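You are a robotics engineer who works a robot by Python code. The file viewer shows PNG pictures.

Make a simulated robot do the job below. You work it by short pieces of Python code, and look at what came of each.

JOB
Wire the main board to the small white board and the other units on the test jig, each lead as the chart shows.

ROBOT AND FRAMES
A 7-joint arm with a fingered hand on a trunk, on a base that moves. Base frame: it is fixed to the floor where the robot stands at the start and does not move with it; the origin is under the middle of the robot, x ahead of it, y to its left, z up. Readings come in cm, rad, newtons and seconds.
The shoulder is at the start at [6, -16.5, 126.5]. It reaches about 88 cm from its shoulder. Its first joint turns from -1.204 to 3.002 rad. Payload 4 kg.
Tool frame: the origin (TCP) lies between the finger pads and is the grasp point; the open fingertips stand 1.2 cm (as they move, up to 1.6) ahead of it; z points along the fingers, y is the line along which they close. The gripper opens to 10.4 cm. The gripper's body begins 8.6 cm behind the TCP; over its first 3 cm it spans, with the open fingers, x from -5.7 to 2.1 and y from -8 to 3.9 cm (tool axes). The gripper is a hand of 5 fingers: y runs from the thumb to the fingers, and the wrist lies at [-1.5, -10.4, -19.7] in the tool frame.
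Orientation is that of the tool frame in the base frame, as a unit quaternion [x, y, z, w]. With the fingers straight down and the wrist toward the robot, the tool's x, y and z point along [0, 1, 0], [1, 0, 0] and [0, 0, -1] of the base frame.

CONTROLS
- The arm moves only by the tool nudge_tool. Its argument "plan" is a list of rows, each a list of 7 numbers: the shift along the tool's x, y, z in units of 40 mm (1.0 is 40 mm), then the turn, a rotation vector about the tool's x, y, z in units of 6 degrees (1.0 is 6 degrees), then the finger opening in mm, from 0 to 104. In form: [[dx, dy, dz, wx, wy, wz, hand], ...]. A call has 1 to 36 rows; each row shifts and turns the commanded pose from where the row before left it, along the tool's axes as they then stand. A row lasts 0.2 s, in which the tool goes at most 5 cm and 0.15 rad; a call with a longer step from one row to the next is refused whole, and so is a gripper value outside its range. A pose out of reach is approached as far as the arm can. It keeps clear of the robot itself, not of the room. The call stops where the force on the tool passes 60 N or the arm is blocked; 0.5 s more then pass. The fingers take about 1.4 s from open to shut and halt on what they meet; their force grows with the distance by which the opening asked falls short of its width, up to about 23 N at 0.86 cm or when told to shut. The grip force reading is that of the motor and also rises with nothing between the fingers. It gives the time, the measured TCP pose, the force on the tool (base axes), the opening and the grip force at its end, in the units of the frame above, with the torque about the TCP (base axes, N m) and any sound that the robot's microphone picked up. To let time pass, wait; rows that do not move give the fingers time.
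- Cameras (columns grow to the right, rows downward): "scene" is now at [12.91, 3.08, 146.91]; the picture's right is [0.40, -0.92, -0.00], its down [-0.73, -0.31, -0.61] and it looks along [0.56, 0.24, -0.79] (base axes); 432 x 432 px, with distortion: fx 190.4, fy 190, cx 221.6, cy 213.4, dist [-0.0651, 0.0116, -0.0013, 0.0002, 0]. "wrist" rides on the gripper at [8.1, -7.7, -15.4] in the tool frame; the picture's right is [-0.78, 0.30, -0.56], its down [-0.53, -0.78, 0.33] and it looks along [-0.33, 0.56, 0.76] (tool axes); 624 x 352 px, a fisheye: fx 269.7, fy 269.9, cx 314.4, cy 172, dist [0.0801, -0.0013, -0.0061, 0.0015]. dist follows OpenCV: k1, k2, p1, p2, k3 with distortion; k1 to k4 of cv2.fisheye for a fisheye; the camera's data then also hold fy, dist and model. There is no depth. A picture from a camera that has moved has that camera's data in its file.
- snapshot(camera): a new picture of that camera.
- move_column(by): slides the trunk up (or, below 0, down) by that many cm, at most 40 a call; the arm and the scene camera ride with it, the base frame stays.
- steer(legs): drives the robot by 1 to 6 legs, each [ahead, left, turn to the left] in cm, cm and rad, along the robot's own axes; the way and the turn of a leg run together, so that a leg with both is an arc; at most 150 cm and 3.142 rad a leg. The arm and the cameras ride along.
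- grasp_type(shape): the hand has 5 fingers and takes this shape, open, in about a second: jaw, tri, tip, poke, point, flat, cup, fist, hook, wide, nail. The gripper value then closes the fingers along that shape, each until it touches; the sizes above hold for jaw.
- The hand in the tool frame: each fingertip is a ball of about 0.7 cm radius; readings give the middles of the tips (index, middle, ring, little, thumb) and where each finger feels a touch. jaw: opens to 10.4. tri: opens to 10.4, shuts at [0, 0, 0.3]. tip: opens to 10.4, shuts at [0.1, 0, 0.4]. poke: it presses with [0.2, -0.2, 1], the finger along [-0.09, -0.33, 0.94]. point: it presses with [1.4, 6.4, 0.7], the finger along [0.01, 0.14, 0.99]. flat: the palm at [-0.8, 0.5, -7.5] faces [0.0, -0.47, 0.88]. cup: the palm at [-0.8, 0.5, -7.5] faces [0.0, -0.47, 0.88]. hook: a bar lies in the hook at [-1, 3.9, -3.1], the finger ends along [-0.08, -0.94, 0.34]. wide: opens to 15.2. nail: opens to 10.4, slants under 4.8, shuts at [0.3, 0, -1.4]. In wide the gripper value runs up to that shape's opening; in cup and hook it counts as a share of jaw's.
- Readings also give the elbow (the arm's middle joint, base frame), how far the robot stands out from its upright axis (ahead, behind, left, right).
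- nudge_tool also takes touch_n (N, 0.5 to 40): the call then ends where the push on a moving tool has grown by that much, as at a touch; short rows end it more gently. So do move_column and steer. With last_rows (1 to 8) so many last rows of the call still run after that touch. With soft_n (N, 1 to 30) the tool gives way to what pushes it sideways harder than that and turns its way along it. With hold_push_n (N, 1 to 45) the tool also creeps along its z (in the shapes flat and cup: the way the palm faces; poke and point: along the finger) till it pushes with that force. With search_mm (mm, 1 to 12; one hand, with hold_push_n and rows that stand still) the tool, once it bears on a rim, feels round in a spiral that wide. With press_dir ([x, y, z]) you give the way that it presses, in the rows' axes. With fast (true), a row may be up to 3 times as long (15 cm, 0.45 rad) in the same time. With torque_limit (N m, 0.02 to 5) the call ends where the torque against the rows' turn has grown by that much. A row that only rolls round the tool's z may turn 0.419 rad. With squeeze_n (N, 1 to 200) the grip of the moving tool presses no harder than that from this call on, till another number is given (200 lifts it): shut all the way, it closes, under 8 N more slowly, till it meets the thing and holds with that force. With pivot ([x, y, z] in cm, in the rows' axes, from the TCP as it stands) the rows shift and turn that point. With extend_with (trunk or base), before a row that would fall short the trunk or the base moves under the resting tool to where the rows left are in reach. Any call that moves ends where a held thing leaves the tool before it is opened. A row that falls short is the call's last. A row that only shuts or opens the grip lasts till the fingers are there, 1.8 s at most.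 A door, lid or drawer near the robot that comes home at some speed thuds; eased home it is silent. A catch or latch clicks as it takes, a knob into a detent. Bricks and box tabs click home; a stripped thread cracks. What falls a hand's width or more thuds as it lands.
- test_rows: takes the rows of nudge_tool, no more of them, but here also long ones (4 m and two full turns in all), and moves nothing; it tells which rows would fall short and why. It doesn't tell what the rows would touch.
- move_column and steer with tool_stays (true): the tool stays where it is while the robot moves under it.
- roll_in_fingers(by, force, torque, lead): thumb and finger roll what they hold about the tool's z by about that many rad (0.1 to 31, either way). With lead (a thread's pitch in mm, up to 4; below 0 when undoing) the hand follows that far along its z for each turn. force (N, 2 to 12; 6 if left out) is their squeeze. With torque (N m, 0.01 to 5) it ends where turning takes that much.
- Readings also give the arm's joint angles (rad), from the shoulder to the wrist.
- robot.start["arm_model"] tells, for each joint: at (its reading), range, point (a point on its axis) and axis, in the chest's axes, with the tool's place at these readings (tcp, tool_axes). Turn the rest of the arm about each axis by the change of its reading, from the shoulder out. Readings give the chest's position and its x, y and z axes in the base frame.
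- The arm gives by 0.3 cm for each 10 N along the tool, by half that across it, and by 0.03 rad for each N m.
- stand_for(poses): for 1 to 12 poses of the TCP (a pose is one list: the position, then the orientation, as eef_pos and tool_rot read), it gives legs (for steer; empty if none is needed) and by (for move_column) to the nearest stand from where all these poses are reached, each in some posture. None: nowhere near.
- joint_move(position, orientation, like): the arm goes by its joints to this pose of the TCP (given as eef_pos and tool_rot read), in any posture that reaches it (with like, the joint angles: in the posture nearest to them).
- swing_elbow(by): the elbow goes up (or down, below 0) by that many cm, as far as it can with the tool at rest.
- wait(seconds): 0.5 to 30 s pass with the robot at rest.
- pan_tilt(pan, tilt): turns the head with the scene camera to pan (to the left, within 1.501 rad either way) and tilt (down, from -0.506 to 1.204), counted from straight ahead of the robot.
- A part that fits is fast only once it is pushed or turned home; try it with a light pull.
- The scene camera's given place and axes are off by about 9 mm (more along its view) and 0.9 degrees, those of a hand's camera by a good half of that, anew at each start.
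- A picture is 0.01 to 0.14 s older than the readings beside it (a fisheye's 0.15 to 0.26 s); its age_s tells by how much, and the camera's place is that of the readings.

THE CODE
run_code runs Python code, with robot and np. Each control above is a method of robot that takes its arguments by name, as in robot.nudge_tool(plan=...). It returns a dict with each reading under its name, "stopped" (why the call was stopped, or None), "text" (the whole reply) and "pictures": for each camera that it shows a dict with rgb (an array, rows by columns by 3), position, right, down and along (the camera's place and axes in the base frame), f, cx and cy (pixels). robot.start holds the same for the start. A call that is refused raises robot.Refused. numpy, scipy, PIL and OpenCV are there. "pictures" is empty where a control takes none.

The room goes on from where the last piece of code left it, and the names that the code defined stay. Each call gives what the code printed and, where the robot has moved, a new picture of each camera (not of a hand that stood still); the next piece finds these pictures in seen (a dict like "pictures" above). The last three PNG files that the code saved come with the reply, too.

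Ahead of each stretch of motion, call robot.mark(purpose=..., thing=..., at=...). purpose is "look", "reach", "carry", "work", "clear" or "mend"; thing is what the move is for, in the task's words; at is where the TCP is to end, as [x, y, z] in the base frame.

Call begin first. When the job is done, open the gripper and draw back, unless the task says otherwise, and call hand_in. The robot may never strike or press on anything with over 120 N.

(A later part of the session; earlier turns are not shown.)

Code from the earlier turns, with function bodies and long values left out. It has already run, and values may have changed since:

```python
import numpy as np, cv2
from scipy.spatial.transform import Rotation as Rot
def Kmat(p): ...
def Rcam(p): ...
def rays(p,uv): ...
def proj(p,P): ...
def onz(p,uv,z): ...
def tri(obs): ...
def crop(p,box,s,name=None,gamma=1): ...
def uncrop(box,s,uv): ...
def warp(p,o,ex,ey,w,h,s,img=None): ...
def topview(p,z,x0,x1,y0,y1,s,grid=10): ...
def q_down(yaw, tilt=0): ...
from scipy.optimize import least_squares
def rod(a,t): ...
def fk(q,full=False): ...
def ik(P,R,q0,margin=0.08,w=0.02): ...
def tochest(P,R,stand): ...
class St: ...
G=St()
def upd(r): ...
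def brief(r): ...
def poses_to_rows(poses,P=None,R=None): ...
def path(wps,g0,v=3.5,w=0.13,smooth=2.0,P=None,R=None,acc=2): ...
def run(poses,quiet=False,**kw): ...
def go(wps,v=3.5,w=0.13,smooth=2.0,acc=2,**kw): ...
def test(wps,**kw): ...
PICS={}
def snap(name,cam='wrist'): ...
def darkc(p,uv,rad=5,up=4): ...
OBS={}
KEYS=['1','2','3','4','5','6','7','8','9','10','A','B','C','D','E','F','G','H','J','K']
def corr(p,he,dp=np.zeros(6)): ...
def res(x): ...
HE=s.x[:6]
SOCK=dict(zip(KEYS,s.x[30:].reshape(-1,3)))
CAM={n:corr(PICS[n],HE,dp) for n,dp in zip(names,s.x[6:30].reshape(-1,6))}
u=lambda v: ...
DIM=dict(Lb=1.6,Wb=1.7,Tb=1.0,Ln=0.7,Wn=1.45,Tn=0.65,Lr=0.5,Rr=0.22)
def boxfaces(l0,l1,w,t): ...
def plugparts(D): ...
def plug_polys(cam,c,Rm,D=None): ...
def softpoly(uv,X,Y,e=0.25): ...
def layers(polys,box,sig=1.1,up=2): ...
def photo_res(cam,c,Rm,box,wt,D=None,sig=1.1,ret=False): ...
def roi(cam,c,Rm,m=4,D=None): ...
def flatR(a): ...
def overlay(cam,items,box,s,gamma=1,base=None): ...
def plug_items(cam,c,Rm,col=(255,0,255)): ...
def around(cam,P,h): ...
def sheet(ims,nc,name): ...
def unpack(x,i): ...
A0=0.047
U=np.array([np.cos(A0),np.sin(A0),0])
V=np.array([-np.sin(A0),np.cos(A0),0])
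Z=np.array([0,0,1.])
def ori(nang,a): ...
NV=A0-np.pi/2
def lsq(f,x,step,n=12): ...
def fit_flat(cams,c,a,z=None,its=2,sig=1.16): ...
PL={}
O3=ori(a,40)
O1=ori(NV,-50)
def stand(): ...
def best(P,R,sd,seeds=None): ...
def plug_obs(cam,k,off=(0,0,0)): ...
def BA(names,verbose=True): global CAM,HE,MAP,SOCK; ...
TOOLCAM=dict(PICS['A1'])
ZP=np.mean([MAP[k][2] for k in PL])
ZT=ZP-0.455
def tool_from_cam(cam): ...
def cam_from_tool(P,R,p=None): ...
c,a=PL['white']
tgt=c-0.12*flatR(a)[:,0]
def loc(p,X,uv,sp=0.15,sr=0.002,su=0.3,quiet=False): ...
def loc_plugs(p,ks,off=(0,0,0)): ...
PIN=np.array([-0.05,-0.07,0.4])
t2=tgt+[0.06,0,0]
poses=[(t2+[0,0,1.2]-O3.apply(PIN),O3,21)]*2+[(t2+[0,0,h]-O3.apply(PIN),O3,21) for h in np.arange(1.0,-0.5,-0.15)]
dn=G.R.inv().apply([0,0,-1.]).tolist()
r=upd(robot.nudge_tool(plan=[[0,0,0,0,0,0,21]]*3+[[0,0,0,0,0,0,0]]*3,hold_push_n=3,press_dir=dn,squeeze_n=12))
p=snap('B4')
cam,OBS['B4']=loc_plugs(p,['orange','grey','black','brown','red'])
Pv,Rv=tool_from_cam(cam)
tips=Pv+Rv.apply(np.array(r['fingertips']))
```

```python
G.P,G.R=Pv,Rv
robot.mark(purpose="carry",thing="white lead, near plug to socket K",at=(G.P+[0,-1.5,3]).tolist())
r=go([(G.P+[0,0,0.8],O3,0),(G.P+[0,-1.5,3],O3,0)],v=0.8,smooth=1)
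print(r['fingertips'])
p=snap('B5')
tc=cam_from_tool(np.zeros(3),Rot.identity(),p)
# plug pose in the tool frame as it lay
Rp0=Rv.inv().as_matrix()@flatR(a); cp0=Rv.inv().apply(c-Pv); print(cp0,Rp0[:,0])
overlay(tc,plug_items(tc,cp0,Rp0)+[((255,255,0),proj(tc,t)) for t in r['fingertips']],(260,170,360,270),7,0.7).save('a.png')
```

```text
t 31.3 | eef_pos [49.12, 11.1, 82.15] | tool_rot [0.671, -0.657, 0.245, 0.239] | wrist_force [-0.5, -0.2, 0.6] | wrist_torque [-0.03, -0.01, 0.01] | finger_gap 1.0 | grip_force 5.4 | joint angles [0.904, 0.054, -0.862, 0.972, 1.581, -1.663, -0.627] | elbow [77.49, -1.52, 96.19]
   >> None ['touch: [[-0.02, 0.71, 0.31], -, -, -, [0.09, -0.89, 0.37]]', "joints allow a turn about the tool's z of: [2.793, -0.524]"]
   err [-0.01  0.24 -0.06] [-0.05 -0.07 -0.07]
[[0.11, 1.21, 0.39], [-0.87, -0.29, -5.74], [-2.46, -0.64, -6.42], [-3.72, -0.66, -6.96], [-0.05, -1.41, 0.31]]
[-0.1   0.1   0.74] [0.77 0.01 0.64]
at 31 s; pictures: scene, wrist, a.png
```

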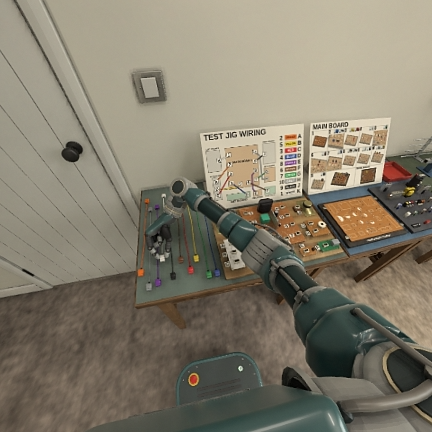

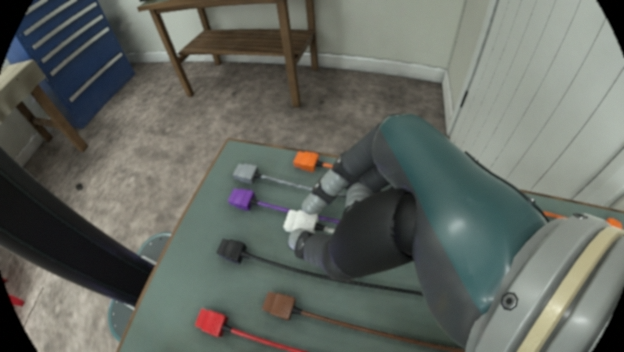

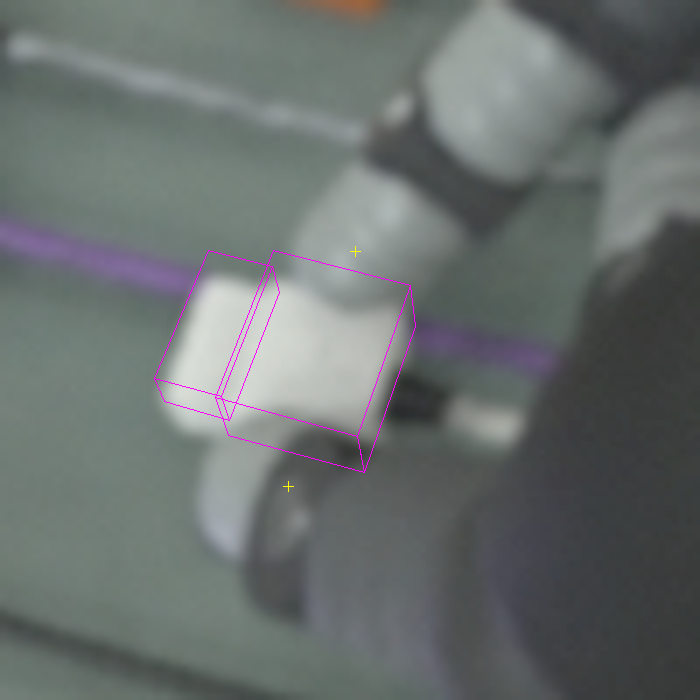

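```python
K=SOCK['K']
wps=[((49,6,90),O3,0),((49.5,3,101.5),ori(NV,30),0),((64,10,98),ori(NV,-15),0),(K+[0,-2,7],O1,0)]
print(test(wps)[:100])
robot.mark(purpose="carry",thing="white lead, near plug to socket K",at=(K+[0,-2,7]).tolist())
r=go(wps,v=2.5,w=0.1,smooth=2.5)
print(r['fingertips'])
p=snap('B6'); snap('S6','scene')
tc=cam_from_tool(np.zeros(3),Rot.identity(),p)
sheet([overlay(tc,plug_items(tc,cp0,Rp0),(250,160,370,280),5,0.8),crop(PICS['S6'],(135,165,285,315),4)],2,'a.png')
```

```text
every row is in reach
fingertips at the last pose, as now bent (base frame): [[74.0, 20.7, 87.5], [7
t 36.8 | eef_pos [75.38, 20.65, 87.93] | tool_rot [0.655, -0.626, -0.307, -0.292] | wrist_force [0.3, 0.0, -0.8] | wrist_torque [0.0, -0.02, 0.0] | finger_gap 0.81 | grip_force 5.7 | joint angles [0.419, 0.972, -0.59, 1.981, 1.225, -0.681, -1.325] | elbow [104.87, -19.0, 98.81]
   >> None ['touch: [[0.15, 0.7, 0.51], -, -, -, [0.12, -0.82, 0.47]]', "joints allow a turn about the tool's z of: [1.571, -3.665]"]
   err [ 0.15  0.03 -0.14] [ 0.12  0.11 -0.05]
[[0.11, 1.21, 0.39], [-0.84, -0.3, -5.79], [-2.5, -0.42, -6.53], [-3.72, -0.66, -6.96], [0.07, -1.48, 0.43]]
at 37 s; pictures: scene, wrist, a.png
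```

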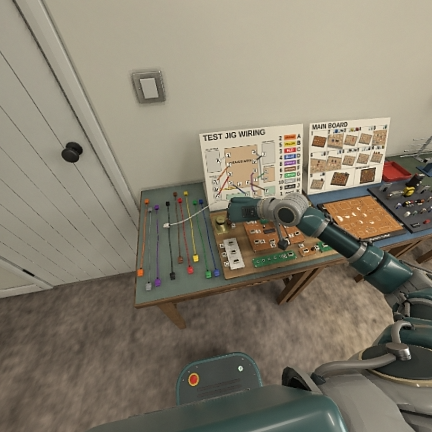

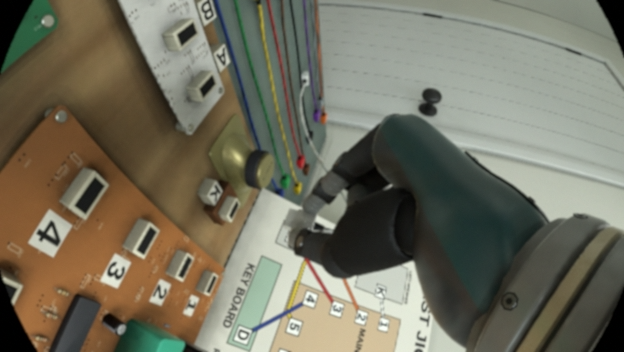

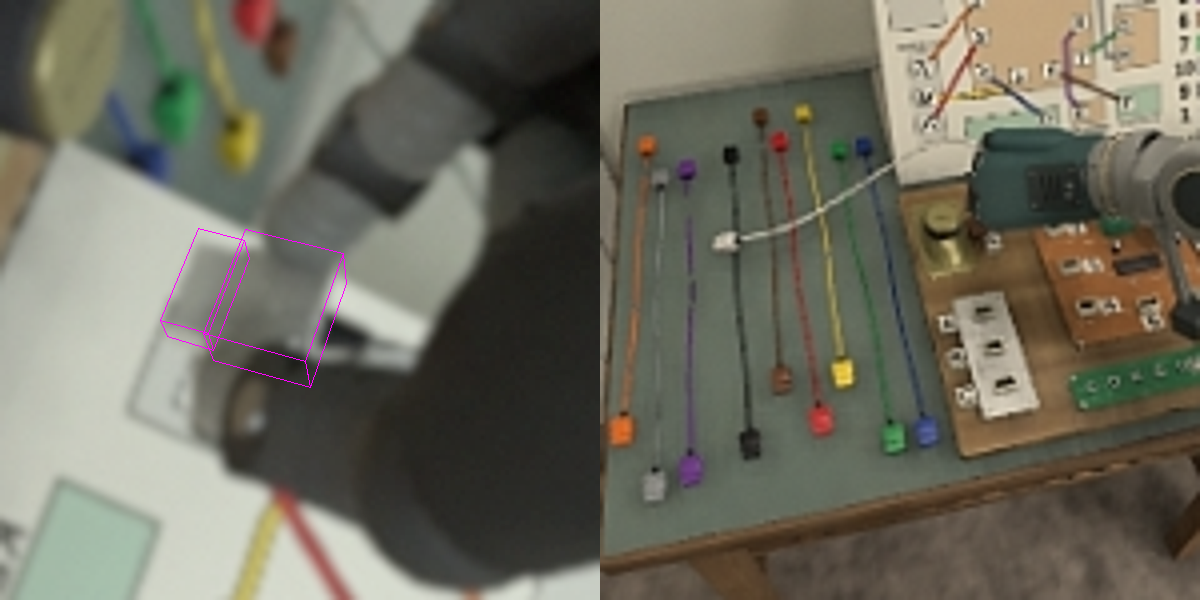

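```python
SD=dict(Lo=1.95,Wo=1.05,H=0.8,Ls=1.55,Ws=0.62)
RS=flatR(A0)
def sock_polys(cam,c,D=None):
    D=D or SD; Vv,F=boxfaces(-D['Lo']/2,D['Lo']/2,D['Wo'],D['H']); Vv=Vv-[0,0,D['H']/2]
    cl=RS.T@(cam['position']-c); uv=proj(cam,c+Vv@RS.T); out=[]
    for j,(idx,n) in enumerate(F):
        if np.dot(n,cl-Vv[idx[0]])>0: out.append((2+j,uv[idx]))
    S=np.array([[-1,-1,0],[1,-1,0],[1,1,0],[-1,1,0]])*[D['Ls']/2,D['Ws']/2,0]
    out.append((1,proj(cam,c+S@RS.T))); return out
def sock_items(cam,c,col=(0,255,255)): return [(col,uv) for l,uv in sock_polys(cam,c) if l in (1,7)]
p=PICS['B6']; cam=corr(p,HE)
its=sum([sock_items(cam,SOCK[k]) for k in ['4','3','2','1','K','A','B']],[])
sheet([crop(p,(50,155,120,225),8),overlay(cam,its,(110,180,250,320),4),crop(p,(270,185,340,255),8,gamma=0.8),overlay(cam,its,(130,0,250,120),4.6)],2,'a.png')
```

```text
at 37 s; pictures: a.png
```

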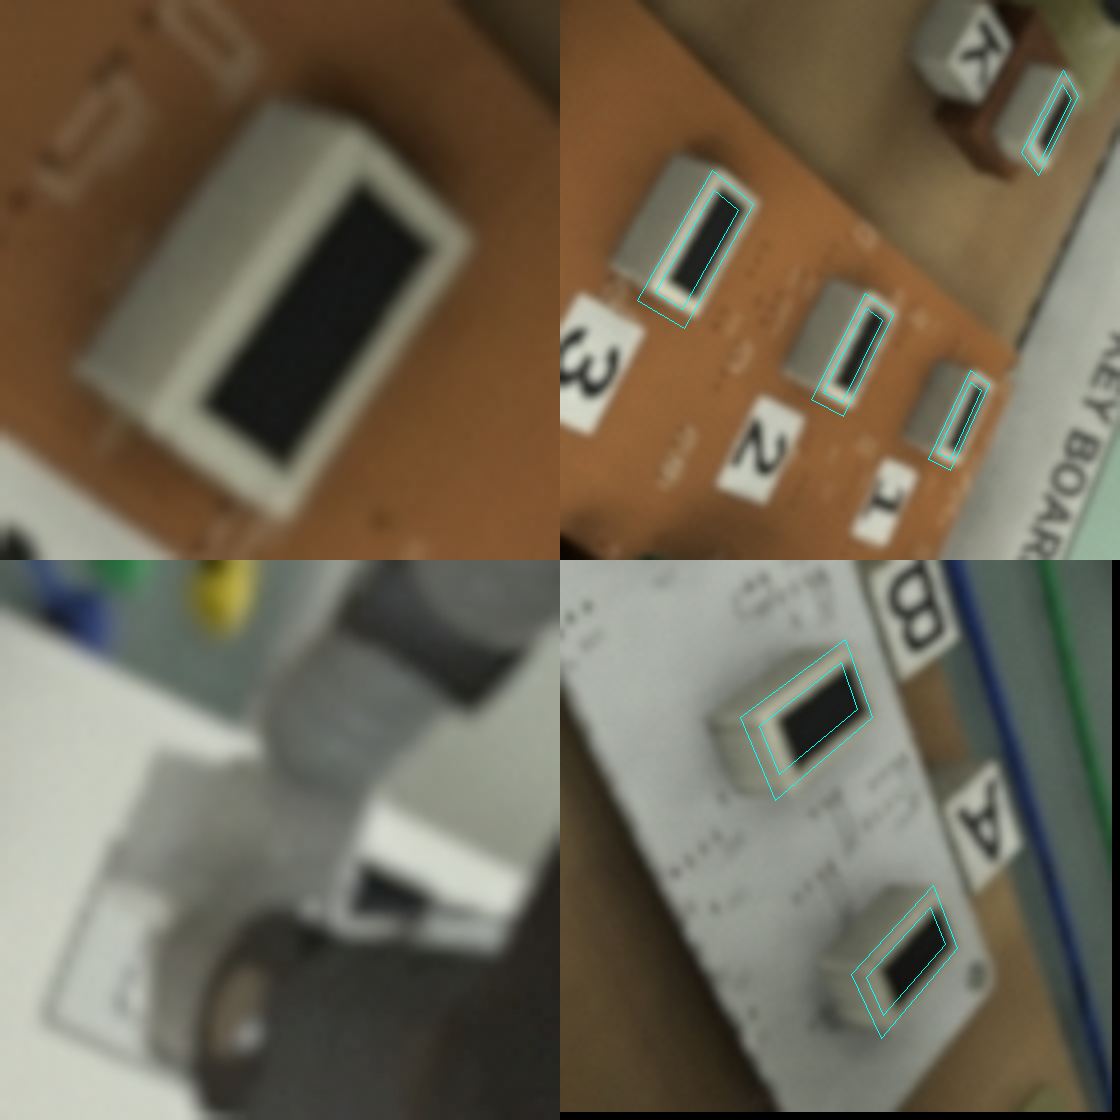

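```python
def sock_res(cam,c,box,wt,D=None,sig=1.16):
    L=layers(sock_polys(cam,c,D),box,sig); x0,y0,x1,y1=box
    I=cam['rgb'][y0:y1,x0:x1].astype(float); h,w=I.shape[:2]
    xx,yy=np.meshgrid(np.linspace(-1,1,w),np.linspace(-1,1,h))
    allp=sum(v for k,v in L.items() if k>=2)
    cols=[L[0],L[0]*xx,L[0]*yy,L[0]*cv2.GaussianBlur(1-L[0],(0,0),4),L[1],allp]+[L.get(k,0*xx) for k in range(2,8)]
    A=np.stack([a.ravel() for a in cols],1)*wt.ravel()[:,None]; b=I.reshape(-1,3)*wt.ravel()[:,None]
    lam=np.diag([0,0,0,1e-3,1e-2,0]+[0.05]*6)+1e-6*np.eye(12)
    return (A@np.linalg.solve(A.T@A+lam,A.T@b)-b).ravel()
def sock_roi(cam,c,m=3,D=None,toponly=False):
    P=sock_polys(cam,c,D)
    if toponly: P=[x for x in P if x[0] in (1,7)]
    uv=np.vstack([p for l,p in P])
    box=(max(int(uv[:,0].min())-m-2,0),max(int(uv[:,1].min())-m-2,0),min(int(uv[:,0].max())+m+4,624),min(int(uv[:,1].max())+m+4,352))
    L=layers(P,box,0.3); a=((1-L[0])>0.3).astype(np.uint8)
    return box,cv2.dilate(a,cv2.getStructuringElement(cv2.MORPH_ELLIPSE,(2*m+1,2*m+1))).astype(float)
vs=[('4',cam),('3',cam),('7',CAM['A2']),('F',CAM['A2']),('4',CAM['A1'])]
dk=list(SD); x=np.r_[[1.9,1.0,0.8,1.4,0.58],1.16,np.tile([-0.1,0],2),np.zeros(6)]
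for it in range(2):
    D=dict(zip(dk,x[:5])); rs=[sock_roi(cm,SOCK[k]+np.r_[x[6+2*i:8+2*i],0],D=D) for i,(k,cm) in enumerate(vs)]
    x,e=lsq(lambda x:np.concatenate([sock_res(cm,SOCK[k]+np.r_[x[6+2*i:8+2*i],0],*rs[i],D=dict(zip(dk,x[:5])),sig=x[5]) for i,(k,cm) in enumerate(vs)]),x,[.005]*len(x),8)
    print(np.round(x,3).tolist(),e)
SD.update(zip(dk,x[:5]))
def sock_obs(cam,k,off=(0,0,0),its=2):
    c=SOCK[k]+np.array(off,float); Rc=Rcam(cam); d=c-cam['position']; d/=np.linalg.norm(d); e1=np.cross(d,Z+[0.01,0.02,0]); e1/=np.linalg.norm(e1); e2=np.cross(d,e1)
    x=np.zeros(2)
    for it in range(its):
        r_=sock_roi(cam,c+x[0]*e1+x[1]*e2,1,toponly=True)
        x,e=lsq(lambda x:sock_res(cam,c+x[0]*e1+x[1]*e2,*r_),x,[.005,.005],8)
    return proj(cam,c+x[0]*e1+x[1]*e2)[0],e
OBS['B6']={}
for k in ['4','3','2','1','K','A','B']:
    uv,e=sock_obs(cam,k); OBS['B6'][k]=uv; print(k,uv-proj(cam,SOCK[k])[0],round(e,1),end='; ')
print()
for n in ['A1','A2','W2','W0']:
    ds=[]
    for k in list(OBS[n]):
        if k in KEYS:
            uv,e=sock_obs(CAM[n],k); d=uv-OBS[n][k]; ds.append(d)
            if np.linalg.norm(uv-proj(CAM[n],SOCK[k])[0])<1.5 and e<12: OBS[n][k]=uv
            else: print('drop',n,k,d,e); del OBS[n][k]
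    print(n,np.mean(ds,0),np.std(ds,0))
s=BA(['W0','W2','A1','A2','B1','B2','B3','B6'])
for k in KEYS: print(k,SOCK[k],end=';')
print(MAP['white'])
```

```text
[1.803, 1.064, 0.909, 1.477, 0.703, 1.333, -0.187, 0.065, -0.166, 0.093, 0.009, 0.014, 0.007, -0.007, -0.0, 0.005] 5.065152801384481
[1.803, 1.062, 0.909, 1.477, 0.703, 1.332, -0.188, 0.065, -0.166, 0.092, 0.007, 0.014, 0.007, -0.007, -0.003, 0.005] 4.856507560454179
4 [ 3.78 -2.76] 3.6; 3 [ 2.63 -1.92] 3.8; 2 [ 1.97 -1.31] 3.5; 1 [ 1.69 -0.62] 3.3; K [ 1.47 -0.73] 2.9; A [ 2.31 -0.56] 3.2; B [ 3.07 -0.25] 4.1; 
A1 [ 0.   -0.03] [0.05 0.03]
A2 [-0.01 -0.05] [0.04 0.03]
W2 [0.   0.02] [0.13 0.1 ]
W0 [-0.24 -0.53] [0.55 0.49]
he [0.27 0.14 0.37] [-0.23  0.09 -0.11] sd [0.06 0.07 0.1  0.13 0.11 0.13] cost 18.4 288
[[-0.13  0.07  0.11  0.03  0.04 -0.09]
 [ 0.12 -0.09  0.05 -0.05 -0.06  0.  ]
 [ 0.05  0.05 -0.03  0.02 -0.05 -0.05]
 [-0.13  0.   -0.05 -0.03  0.06  0.09]
 [-0.1   0.1  -0.05  0.07  0.02 -0.08]
 [ 0.05 -0.08  0.06 -0.04 -0.01  0.01]
 [-0.05 -0.02 -0.03 -0.    0.01  0.02]
 [ 0.08  0.02  0.02 -0.01 -0.01  0.04]]
1 [81.14 24.91 81.16];2 [81.35 20.4  81.16];3 [81.55 15.89 81.15];4 [81.76 11.38 81.14];5 [87.14 10.62 81.16];6 [92.43 10.88 81.14];7 [97.4  12.12 81.17];8 [97.19 16.65 81.15];9 [96.96 21.15 81.15];10 [96.74 25.69 81.15];A [72.7  12.47 81.15];B [72.87  8.95 81.16];C [73.03  5.44 81.15];D [91.43  4.6  81.16];E [97.15  4.87 81.14];F [104.95   5.65  81.16];G [104.26  15.67  81.16];H [104.44  12.06  81.16];J [102.83  24.46  81.17];K [75.22 22.62 81.15];[49.01 12.03 78.53]
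at 37 s; pictures: none, as the robot has not moved
```

```python
lib6=r'''
def toolcam(p): return cam_from_tool(np.zeros(3),Rot.identity(),p)
def Rplug(b,yaw=0,roll=0):
    b=np.radians(b); l=np.array([np.sin(b),0,np.cos(b)]); w=np.array([0,-1.,0]); M=np.array([l,w,np.cross(l,w)]).T
    return M@rod(Z,np.radians(yaw))@rod(np.array([1.,0,0]),np.radians(roll))
def finger_mask(tc,tips,box,g=1.5):
    x0,y0,x1,y1=box; m=np.ones((y1-y0,x1-x0),np.uint8)
    ui=proj(tc,tips[0])[0]-[x0,y0]; ut=proj(tc,tips[4])[0]-[x0,y0]
    def L(a,b,r): cv2.line(m,tuple(int(round(v)) for v in a),tuple(int(round(v)) for v in b),0,int(2*(r+g)))
    L(ui+[0,-2],ui+[18,-22],9); L(ut+[-2,2],ut+[-2,3],10.5); L(ut+[5,3],ut+[40,10],11.5)
    return m
def fit_held(p,x0,tips=None,its=2,ymid=None,show=None,sa=(6,3,4)):
    """x: centre (tool frame), b, yaw, roll"""
    tc=toolcam(p); tips=np.array(tips if tips is not None else p['tips']); x=np.array(x0,float); x0=x.copy()
    ym=(tips[0][1]+tips[4][1])/2+0.05 if ymid is None else ymid
    for it in range(its):
        box,wt=roi(tc,x[:3],Rplug(*x[3:]),3); wt=wt*finger_mask(tc,tips,box)
        q=proj(tc,[x[:3]-Rplug(*x[3:])[:,0]*1.3])[0]
        def f(y):
            r=photo_res(tc,y[:3],Rplug(*y[3:]),box,wt,sig=1.25)/25.
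            return np.r_[r,(y[1]-ym)/0.05,(y[:3]-x0[:3])/0.25,(y[3:]-x0[3:])/np.array(sa)]
        x,e=lsq(f,x,[.005]*3+[.3]*3,10)
    Rm=Rplug(*x[3:]); nose=x[:3]+Rm[:,0]*(DIM['Lb']/2+DIM['Ln'])
    print('held c',x[:3],'b,yaw,roll',x[3:].round(1),'nose',nose,'res',round(25*np.sqrt(np.sum(f(x)[:-7]**2)/3/wt.sum()),1))
    return x
def held_im(p,x,s=6,gamma=0.8):
    tc=toolcam(p); return overlay(tc,plug_items(tc,x[:3],Rplug(*x[3:])),(272,192,336,256),s,gamma)
'''
open('lib6.py','w').write(lib6); exec(lib6)
print(Rplug(50)[:,2],Rp0[:,2])
xh=fit_held(PICS['B5'],np.r_[cp0[0],-0.05,cp0[2],50,0,0])
xh2=fit_held(PICS['B4'],np.r_[cp0[0],-0.1,cp0[2],50,0,0])
xh3=fit_held(PICS['B6'],xh)
sheet([held_im(PICS['B5'],xh),held_im(PICS['B4'],xh2),held_im(PICS['B6'],xh3)],3,'a.png')
```

```text
[ 0.64  0.   -0.77] [ 0.64 -0.   -0.77]
held c [-0.26 -0.07  1.01] b,yaw,roll [ 49.7  -2.8 -11.1] nose [ 0.85 -0.    1.95] res 15.5
held c [ 0.3  -0.33 -0.1 ] b,yaw,roll [42.4  6.9 12.3] nose [ 1.28 -0.5   0.97] res 17.8
held c [-0.32  0.01  1.01] b,yaw,roll [38. -6. -2.] nose [0.58 0.16 2.15] res 17.8
at 37 s; pictures: a.png
```

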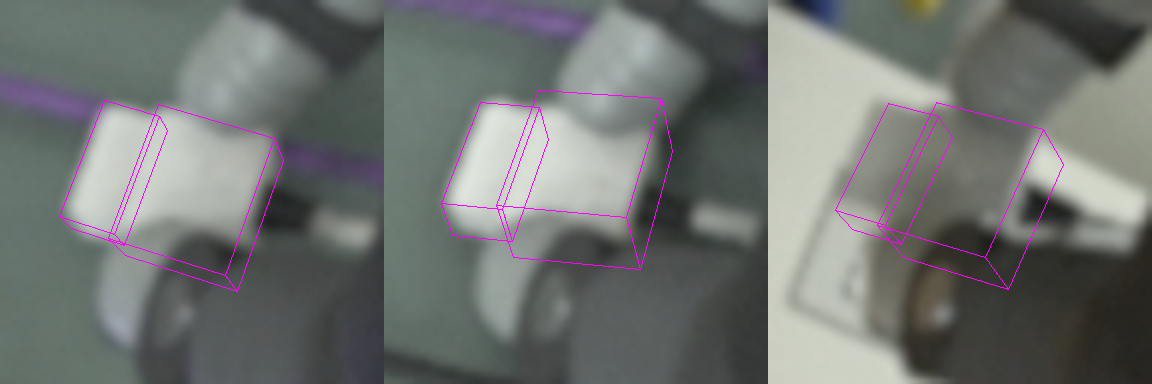

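```python
ZP=np.mean([MAP[k][2] for k in PL]); ZT=ZP-0.455
for k in PL: PL[k]=(MAP[k],PL[k][1])
TOOLCAM['rgb']=None
xh=np.array([-0.1,-0.07,0.74,50,0,0.])
def nose_t(x): return x[:3]+Rplug(*x[3:])[:,0]*(DIM['Lb']/2+DIM['Ln'])
def ins_R(x):
    Mw=np.array([-Z,U,np.cross(-Z,U)]).T
    return Rot.from_matrix(Mw@Rplug(*x[3:]).T)
print(np.degrees((ins_R(xh)*O1.inv()).as_rotvec()))
def loc_socks(p,ks,quiet=False,prior=None):
    cam=corr(p,HE) if prior is None else prior; ob={}
    for it in range(2):
        ob={}
        for k in ks:
            u=proj(cam,SOCK[k])[0]
            if not(12<u[0]<612 and 12<u[1]<340): continue
            uv,e=sock_obs(cam,k,its=2 if it==0 else 1)
            if e<9: ob[k]=uv
        cam=loc(p,[SOCK[k] for k in ob],list(ob.values()),quiet=quiet or it==0)
    if not quiet: print('  ',{k:(proj(cam,SOCK[k])[0]-ob[k]).round(1).tolist() for k in ob})
    return cam,ob
G.P,G.R=tool_from_cam(CAM['B6']); K=SOCK['K']; RI=ins_R(xh)
robot.mark(purpose="carry",thing="white lead, near plug to socket K",at=(K+0.5*Z-RI.apply(nose_t(xh))).tolist())
r=go([(K+1.5*Z-RI.apply(nose_t(xh)),RI,0),(K+0.5*Z-RI.apply(nose_t(xh)),RI,0)],v=1.2,smooth=1)
p=snap('B7'); cam,OBS['B7']=loc_socks(p,['4','3','2','1','K','A','B'])
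Pv,Rv=tool_from_cam(cam); print('nose-socket',Pv+Rv.apply(nose_t(xh))-K)
overlay(cam,sock_items(cam,K)+plug_items(cam,Pv+Rv.apply(xh[:3]),Rv.as_matrix()@Rplug(*xh[3:])),(255,180,335,260),8,0.7).save('a.png')
```

```text
[0. 0. 0.]
t 38.4 | eef_pos [75.1, 21.92, 83.39] | tool_rot [0.654, -0.627, -0.307, -0.29] | wrist_force [0.3, 0.2, 0.0] | wrist_torque [0.04, -0.02, -0.01] | finger_gap 0.97 | grip_force 5.6 | joint angles [0.401, 0.908, -0.639, 1.866, 1.239, -0.618, -1.436] | elbow [103.68, -18.72, 96.95]
   >> None ['touch: [[0.15, 0.63, 0.41], -, -, -, [0.03, -0.91, 0.45]]', "joints allow a turn about the tool's z of: [1.571, -3.84]"]
   err [-0.08 -0.07 -0.11] [-0.03  0.32 -0.13]
loc n 6 d [0.05 0.06 0.06] [ 0.06  0.02 -0.11] rms px 0.1
   {'4': [-0.0, -0.1], '3': [0.0, 0.1], '2': [0.0, -0.0], '1': [-0.1, 0.1], 'K': [0.2, -0.1], 'A': [-0.0, 0.2]}
nose-socket [-0.05 -0.03  0.5 ]
at 38 s; pictures: scene, wrist, a.png
```

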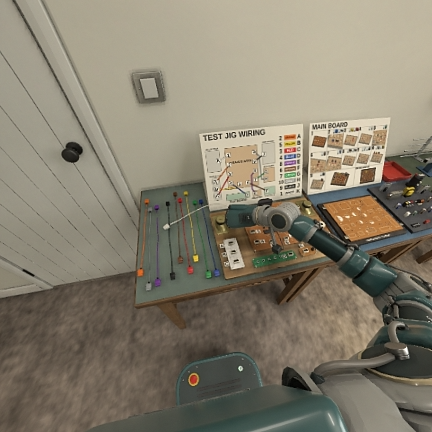

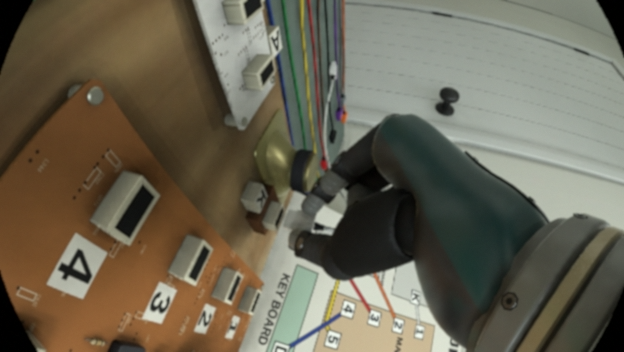

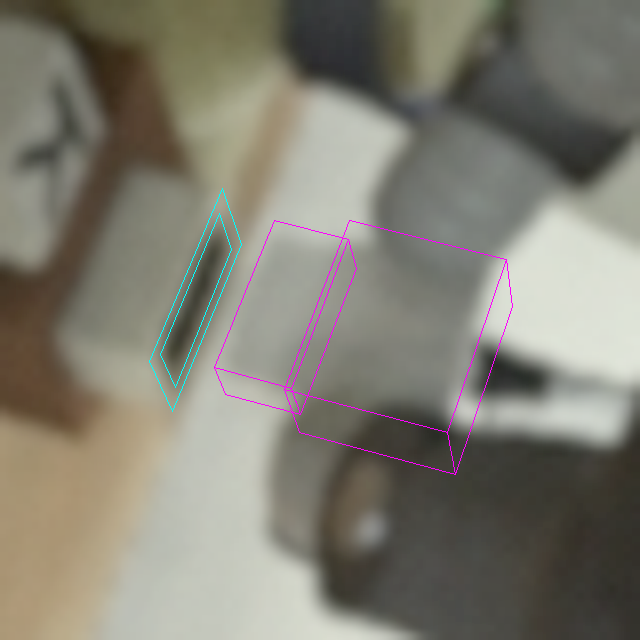

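```python
GAM=2.2
LUT=255*(np.arange(256)/255.)**GAM
lib7=r'''
def _solve(cols,I,wt,lam):
    # weights so that residuals are about in grey levels
    W=wt.ravel()/np.clip(GAM*(cv2.GaussianBlur(I.mean(2),(0,0),1.0).ravel()/255)**(1-1/GAM),0.35,None)
    A=np.stack([a.ravel() for a in cols],1)*W[:,None]; b=I.reshape(-1,3)*W[:,None]
    return (A@np.linalg.solve(A.T@A+np.diag(lam)+1e-6*np.eye(len(cols)),A.T@b)-b).ravel()
def _res(cam,polys,box,wt,sig,lf):
    L=layers(polys,box,sig); x0,y0,x1,y1=box
    I=LUT[cam['rgb'][y0:y1,x0:x1]]; h,w=I.shape[:2]
    xx,yy=np.meshgrid(np.linspace(-1,1,w),np.linspace(-1,1,h))
    allp=sum(v for k,v in L.items() if k>=2)
    cols=[L[0],L[0]*xx,L[0]*yy,L[0]*cv2.GaussianBlur(1-L[0],(0,0),4),L.get(1,0*xx),allp]+[L.get(k,0*xx) for k in range(2,8)]
    return _solve(cols,I,wt,[0,0,0,1e-3,1e-2,0]+[lf]*6)
def photo_res(cam,c,Rm,box,wt,D=None,sig=None): return _res(cam,plug_polys(cam,c,Rm,D),box,wt,SIG if sig is None else sig,0.1)
def sock_res(cam,c,box,wt,D=None,sig=None): return _res(cam,sock_polys(cam,c,D),box,wt,SIG if sig is None else sig,0.05)
'''
open('lib7.py','w').write(lib7); exec(lib7); SIG=1.2
vs=[('4',CAM['B6']),('3',CAM['B6']),('7',CAM['A2']),('4',cam),('3',cam)]
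dk=list(SD)
for GAM in [1.0,2.2]:
    LUT=255*(np.arange(256)/255.)**GAM
    x=np.r_[[SD[k] for k in dk],1.2,np.zeros(10)]
    rs=[sock_roi(cm,SOCK[k]) for i,(k,cm) in enumerate(vs)]
    x,e=lsq(lambda x:np.concatenate([sock_res(cm,SOCK[k]+np.r_[x[6+2*i:8+2*i],0],*rs[i],D=dict(zip(dk,x[:5])),sig=x[5]) for i,(k,cm) in enumerate(vs)]),x,[.005]*len(x),8)
    print(GAM,np.round(x,3).tolist(),e)
xs=x
vs=[('yellow',CAM['A1']),('red',CAM['B3']),('brown',CAM['B3']),('orange',CAM['B3']),('black',CAM['B3']),('red',CAM['W2']),('white',CAM['W2'])]
dk2=['Lb','Wb','Tb','Ln','Wn','Tn']
for GAM in [1.0,2.2]:
    LUT=255*(np.arange(256)/255.)**GAM
    x=np.r_[[DIM[k] for k in dk2],1.2,np.zeros(2*len(vs))]
    rs=[roi(cm,PL[k][0],flatR(PL[k][1])) for k,cm in vs]
    x,e=lsq(lambda x:np.concatenate([photo_res(cm,PL[k][0]+np.r_[x[7+2*i:9+2*i],0],flatR(PL[k][1]),*rs[i],D={**DIM,**dict(zip(dk2,x[:6]))},sig=x[6]) for i,(k,cm) in enumerate(vs)]),x,[.005]*len(x),7)
    print(GAM,np.round(x,3).tolist(),e)
```

```text
1.0 [1.791, 1.089, 0.871, 1.471, 0.698, 1.459, 0.002, -0.006, 0.004, -0.008, 0.009, -0.007, 0.008, 0.0, 0.002, -0.008] 5.541494867235497
2.2 [1.756, 1.049, 0.858, 1.518, 0.769, 1.318, 0.003, -0.009, 0.005, -0.009, 0.004, -0.006, 0.009, -0.002, 0.005, -0.01] 5.963258035319017
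1.0 [1.315, 1.608, 0.859, 0.744, 1.409, 0.692, 1.244, -0.055, 0.072, -0.003, 0.061, -0.01, 0.064, -0.011, 0.045, 0.009, 0.041, 0.007, -0.011, -0.087, 0.093] 3.779317778590304
2.2 [1.363, 1.579, 0.833, 0.703, 1.404, 0.543, 1.221, -0.023, -0.011, 0.007, -0.01, 0.007, 0.012, -0.03, -0.013, -0.022, 0.008, 0.012, -0.027, -0.029, 0.011] 3.3647949870861633
at 38 s; pictures: none, as the robot has not moved
```

```python
GAM=1.8; LUT=255*(np.arange(256)/255.)**GAM; SIG=1.27
DIM.update(Lb=1.36,Wb=1.59,Tb=0.84,Ln=0.71,Wn=1.4,Tn=0.58,Rr=0.2); SD.update(Lo=1.77,Wo=1.06,H=0.86,Ls=1.5,Ws=0.75)
ZT=ZP-0.42
G.P,G.R=Pv,Rv
robot.mark(purpose="work",thing="white lead, plug into socket K",at=(K-0.7*Z-RI.apply(nose_t(xh))).tolist())
poses=[(K+h*Z-RI.apply(nose_t(xh)),RI,0) for h in [0.5,0.35]+list(np.arange(0.2,-0.95,-0.1))]
r=run(poses,touch_n=4)
def check(name,k,ks,x,s=7):
    p=snap(name); cam,ob=loc_socks(p,ks,quiet=True)
    Pv,Rv=tool_from_cam(cam); d=Pv+Rv.apply(nose_t(x))-SOCK[k]; print('n',len(ob),'nose-socket (U,V,Z)',np.array([d@U,d@V,d[2]]))
    G.P,G.R=Pv,Rv; CAM[name]=cam
    im=overlay(cam,sock_items(cam,SOCK[k])+plug_items(cam,Pv+Rv.apply(x[:3]),Rv.as_matrix()@Rplug(*x[3:])),(262,185,332,255),s,0.7)
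    sheet([im,crop(p,(262,185,332,255),s,gamma=0.7)],2,'a.png')
check('B8','K',['4','3','2','1','A'],xh)
```

```text
t 40.7 | eef_pos [75.14, 21.92, 82.71] | tool_rot [0.656, -0.626, -0.302, -0.293] | wrist_force [0.1, -0.2, 0.9] | wrist_torque [0.0, 0.02, 0.0] | finger_gap 0.98 | grip_force 10.6 | joint angles [0.398, 0.901, -0.648, 1.855, 1.229, -0.613, -1.442] | elbow [103.16, -18.47, 97.03]
   >> stopped in row 9: the force on the tool changed by as much as was asked; the commanded pose now lies on the row's line, as far along as the tool got ['touch: [[0.09, 0.65, 0.43], -, -, -, [0.11, -0.94, 0.43]]', "joints allow a turn about the tool's z of: [1.571, -3.84]", "stopped in row 9: the force on the tool changed by as much as was asked; the commanded pose now lies on the row's line, as far along as the tool got"]
   err [-0.04 -0.07  0.67] [-0.2  -0.37 -0.18]
n 5 nose-socket (U,V,Z) [-0.04 -0.07 -0.22]
at 41 s; pictures: scene, wrist, a.png
```

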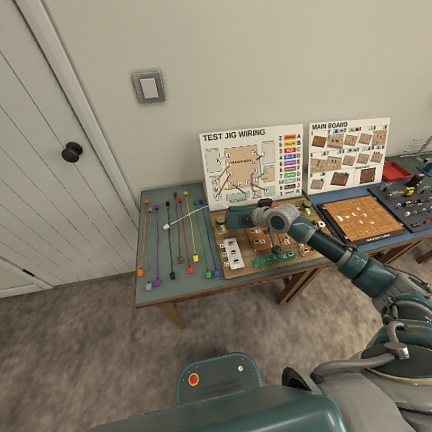

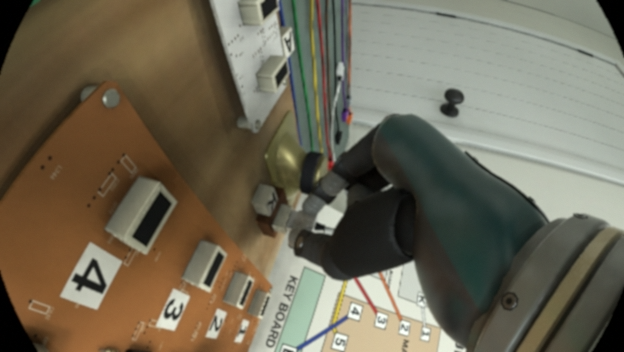

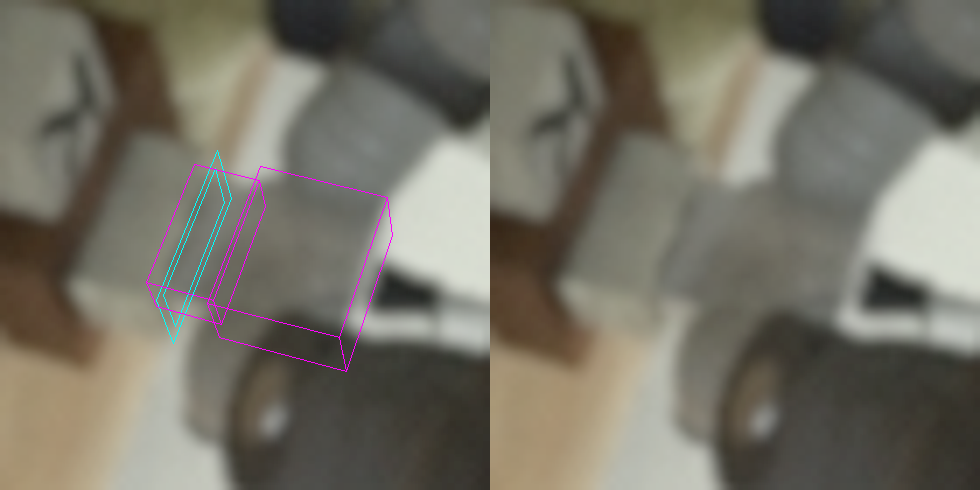

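```python
dn=G.R.inv().apply([0,0,-1.]).tolist()
r=upd(robot.nudge_tool(plan=[[0,0,0,0,0,0,0]]*8,hold_push_n=14,press_dir=dn,search_mm=2,squeeze_n=20)); brief(r); print(r['fingertips'])
check('B9','K',['4','3','2','1','A'],xh)
```

```text
t 45.5 | eef_pos [75.04, 21.43, 81.84] | tool_rot [0.637, -0.622, -0.324, -0.319] | wrist_force [0.0, 0.2, 1.9] | wrist_torque [0.06, -0.03, 0.01] | finger_gap 0.6 | grip_force 20.2 | joint angles [0.326, 0.899, -0.634, 1.88, 1.138, -0.513, -1.429] | elbow [103.36, -20.0, 96.2]
   >> stopped in row 8: it sank and bears again, or is held from two sides; the commanded pose is now the measured one ['mean force: [0.11, -2.47, 7.72]', 'touch: [[-0.14, 0.55, 0.87], -, -, -, [-0.59, -0.95, 0.84]]', "joints allow a turn about the tool's z of: [1.571, -3.84]", 'the tool went since the first touch: [-0.09, -0.38, -0.61]', 'stopped in row 8: it sank and bears again, or is held from two sides; the commanded pose is now the measured one']
[[0.19, 0.63, 0.21], [-0.84, -0.3, -5.79], [-2.5, -0.42, -6.53], [-3.72, -0.66, -6.96], [-0.38, -0.6, 0.06]]
n 5 nose-socket (U,V,Z) [-0.15 -0.42 -0.92]
at 46 s; pictures: scene, wrist, a.png
```

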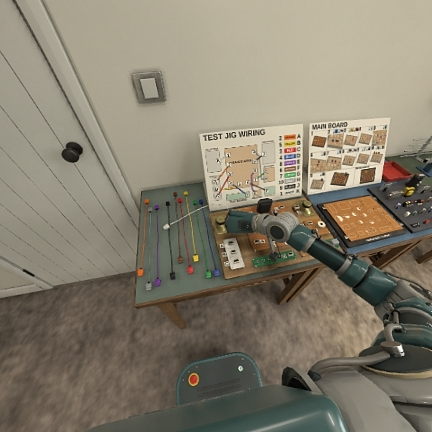

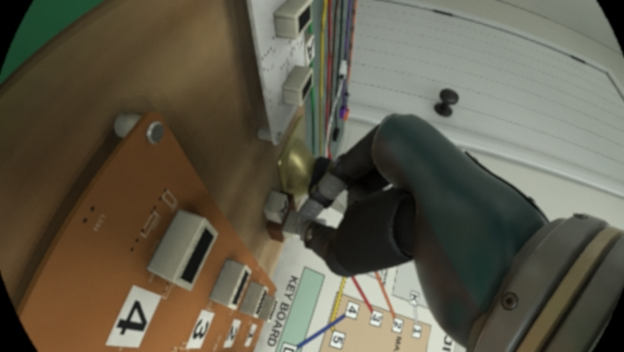

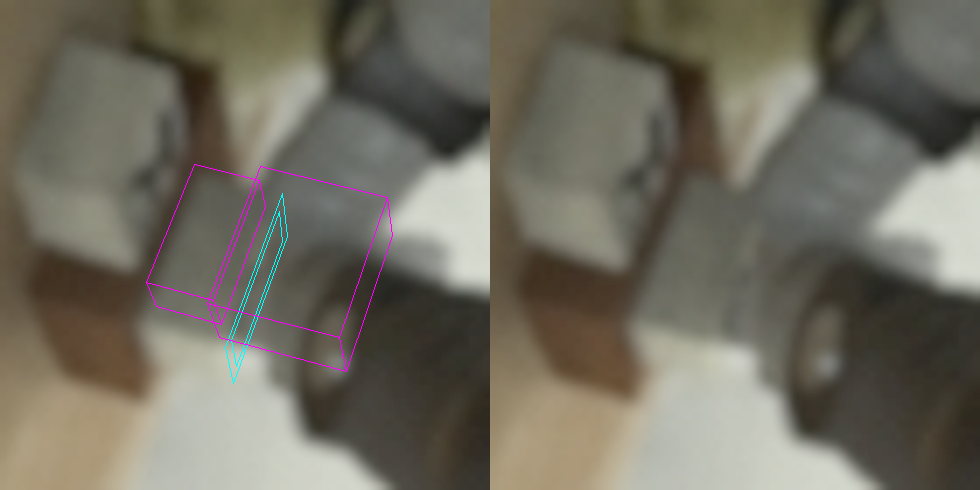

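```python
MW=np.array([-Z,U,np.cross(-Z,U)]).T
def seated(k,h=0): return SOCK[k]+(DIM['Lb']/2+h)*Z
cam=CAM['B9']; p=PICS['B9']; print(cam['position'])
sheet([overlay(cam,plug_items(cam,seated('K'),MW),(270,190,350,270),7,0.6),crop(p,(270,190,350,270),7,gamma=0.6)],2,'a.png')
```

```text
[82.93  4.77 84.71]
at 46 s; pictures: a.png
```

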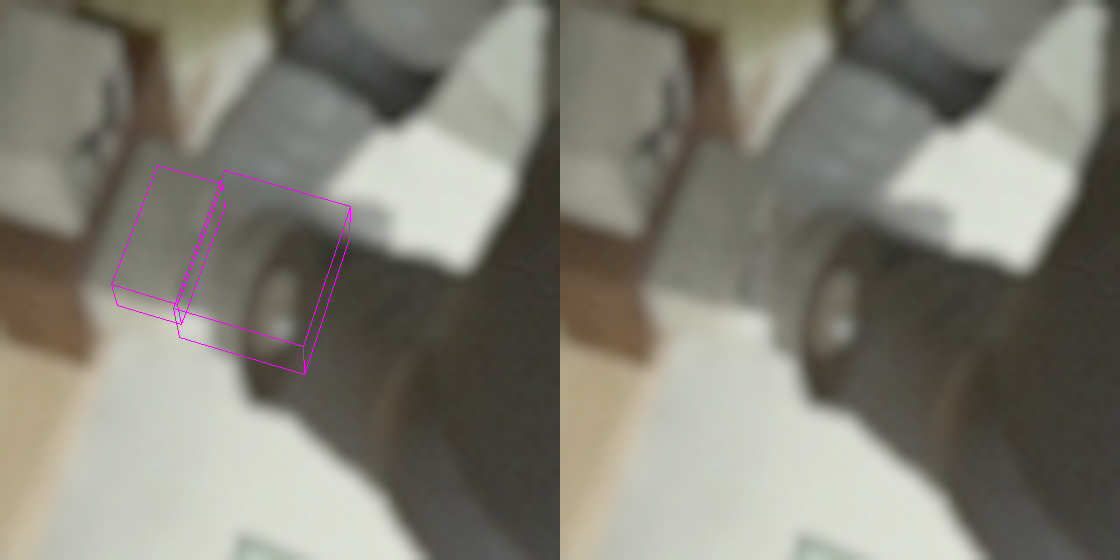

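```python
PIN=np.array([0.08,-0.08,0.4])
t=seated('K',0.42+0.05)
robot.mark(purpose="mend",thing="white lead, plug in socket K",at=(t-O1.apply(PIN)).tolist())
poses=[(G.P,G.R,21)]*3+path([(t-O1.apply(PIN),O1,21)],21,v=0.3,w=0.03,acc=1)
r=run(poses,squeeze_n=12); print(r['fingertips'])
p=snap('B10'); cam,ob=loc_socks(p,['4','3','2','1','A'],quiet=True); G.P,G.R=tool_from_cam(cam); CAM['B10']=cam
print('pinch-socket',G.P+G.R.apply(PIN)-K)
sheet([overlay(cam,plug_items(cam,seated('K',0.42),MW),(270,185,350,265),6,0.6),crop(p,(270,185,350,265),6,gamma=0.6)],2,'a.png')
```

```text
t 48.2 | eef_pos [75.11, 22.4, 82.62] | tool_rot [0.656, -0.626, -0.304, -0.292] | wrist_force [0.4, 0.0, -0.1] | wrist_torque [-0.01, 0.0, -0.01] | finger_gap 2.33 | grip_force 0.1 | joint angles [0.414, 0.897, -0.658, 1.834, 1.251, -0.607, -1.463] | elbow [103.23, -18.55, 96.67]
   >> None ["joints allow a turn about the tool's z of: [1.571, -3.84]"]
   err [-0.04  0.03  0.  ] [-0.13 -0.15 -0.08]
[[0.0, 1.8, 0.4], [-0.78, -0.37, -4.76], [-2.49, -0.69, -5.54], [-3.71, -0.76, -6.17], [-0.01, -1.86, 0.26]]
pinch-socket [ 0.03 -0.01  1.15]
at 48 s; pictures: scene, wrist, a.png
```

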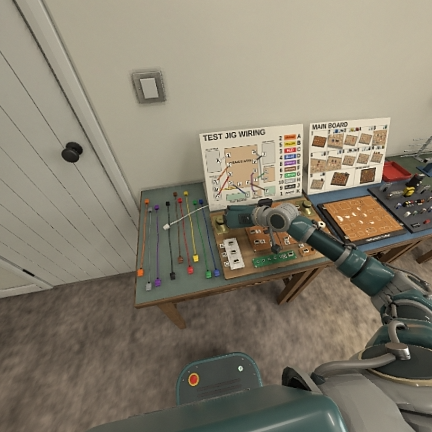

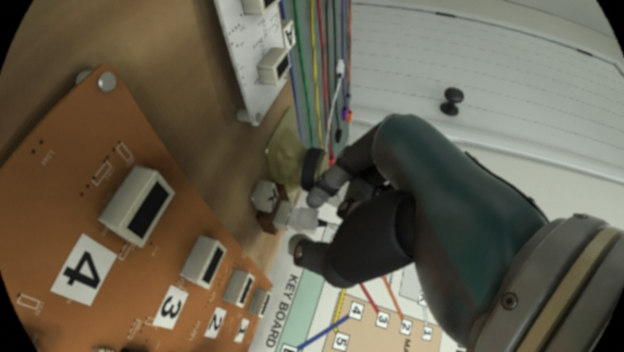

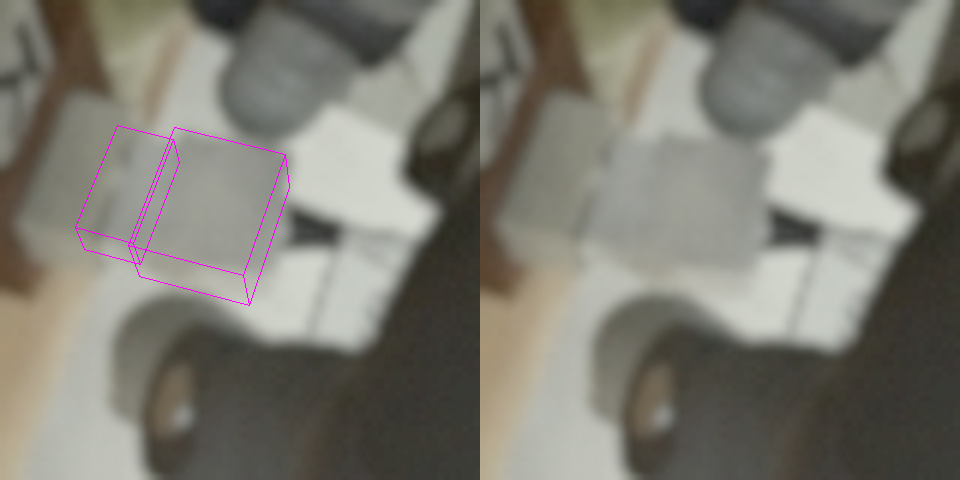

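```python
t=K+1.25*Z
robot.mark(purpose="work",thing="white lead, push plug home in socket K",at=(t-0.5*Z-O1.apply(PIN)).tolist())
r=run([(t-O1.apply(PIN),O1,21),(t-O1.apply(PIN),O1,0)],squeeze_n=200)
print(r['fingertips'])
P0=t-O1.apply(PIN); G.P,G.R=P0,O1
r=run([(P0-h*Z,O1,0) for h in np.arange(0.1,1.25,0.1)],touch_n=20); print(r['fingertips'])
def check2(name,k,ks,h=0,s=6,gamma=0.6):
    p=snap(name); cam,ob=loc_socks(p,ks,quiet=True); G.P,G.R=tool_from_cam(cam); CAM[name]=cam
    d=G.P+G.R.apply(PIN)-SOCK[k]; print('n',len(ob),'pinch-socket',np.array([d@U,d@V,d[2]]))
    box=around(cam,seated(k),36)
    sheet([overlay(cam,plug_items(cam,seated(k,h),MW),box,s,gamma),crop(p,box,s,gamma=gamma)],2,'a.png')
check2('B11','K',['4','3','2','1','A'])
```

```text
t 49.5 | eef_pos [75.06, 22.37, 82.66] | tool_rot [0.656, -0.626, -0.304, -0.292] | wrist_force [0.2, 1.0, 0.1] | wrist_torque [-0.03, 0.01, 0.0] | finger_gap 1.38 | grip_force 23.2 | joint angles [0.414, 0.897, -0.658, 1.836, 1.25, -0.607, -1.463] | elbow [103.23, -18.55, 96.67]
   >> None ['touch: [[0.14, 0.82, 0.42], -, -, -, [0.04, -0.83, 0.2]]', "joints allow a turn about the tool's z of: [1.571, -3.84]"]
   err [-0.09  0.   -0.06] [-0.13 -0.15 -0.08]
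[[0.11, 1.25, 0.48], [-0.85, -0.3, -5.0], [-2.54, -0.77, -5.75], [-3.56, -0.81, -6.35], [-0.04, -1.33, 0.21]]
t 52.2 | eef_pos [75.05, 22.4, 82.03] | tool_rot [0.654, -0.625, -0.309, -0.295] | wrist_force [-1.2, -2.2, 11.7] | wrist_torque [0.06, -0.04, -0.03] | finger_gap 1.12 | grip_force 23.4 | joint angles [0.403, 0.89, -0.661, 1.824, 1.253, -0.586, -1.482] | elbow [103.17, -18.55, 96.43]
   >> None ['touch: [[0.02, 0.85, 0.43], -, -, -, [-0.23, -0.69, 0.19]]', "joints allow a turn about the tool's z of: [1.571, -3.84]"]
   err [-0.1   0.03  0.51] [ 0.56  0.05 -0.08]
[[0.11, 1.25, 0.48], [-0.79, -0.21, -5.92], [-2.59, -0.4, -6.49], [-3.71, -0.5, -7.03], [-0.27, -1.29, 0.13]]
n 5 pinch-socket [-0.1   0.01  0.7 ]
at 52 s; pictures: scene, wrist, a.png
```

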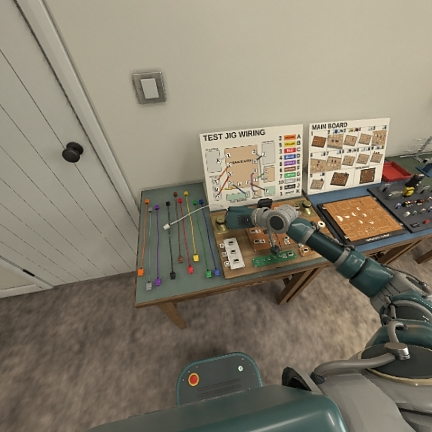

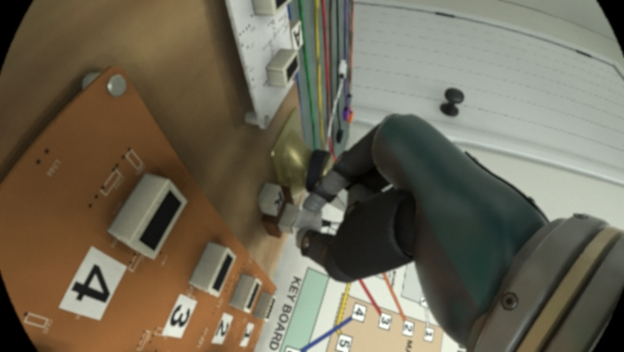

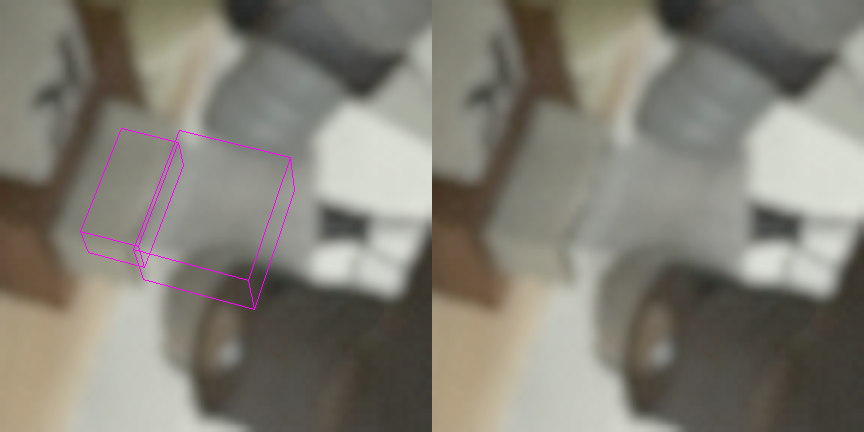

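```python
robot.mark(purpose="mend",thing="white lead, plug in socket K",at=(G.P+0.1*Z).tolist())
r=run([(G.P+h*Z,G.R,0) for h in [0.2,0.4,0.5,0.5,0.5]]); print(r['fingertips'])
check2('B12','K',['4','3','2','1','A'],0.45)
def enh(p,box,s):
    a=p['rgb'].astype(np.float32); b=cv2.GaussianBlur(a,(0,0),1.5); a=a+1.2*(a-b); c=a[box[1]:box[3],box[0]:box[2]]
    lo,hi=np.percentile(c,[3,99]); return crop(np.clip((a-lo)/(hi-lo)*255,0,255).astype(np.uint8),box,s)
sheet([enh(PICS[n],around(CAM[n],seated('K',0.2),28),6) for n in ['B8','B10','B11','B12']],4,'b.png')
```

```text
t 53.3 | eef_pos [75.09, 22.36, 82.35] | tool_rot [0.655, -0.625, -0.307, -0.293] | wrist_force [-0.5, -1.3, 6.4] | wrist_torque [-0.02, -0.01, 0.04] | finger_gap 1.12 | grip_force 23.0 | joint angles [0.41, 0.892, -0.661, 1.826, 1.257, -0.595, -1.478] | elbow [103.12, -18.36, 96.71]
   >> None ['mean force: [-0.31, -1.68, 6.7]', 'touch: [[-0.02, 0.84, 0.4], -, -, -, [0.09, -0.8, 0.18]]', "joints allow a turn about the tool's z of: [1.571, -3.84]"]
   err [ 0.04 -0.   -0.31] [-0.32 -0.15  0.06]
[[0.11, 1.25, 0.48], [-0.79, -0.21, -5.92], [-2.59, -0.4, -6.49], [-3.71, -0.5, -7.03], [0.06, -1.2, 0.17]]
n 5 pinch-socket [-0.    0.06  0.84]
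at 53 s; pictures: scene, wrist, a.png, b.png
```

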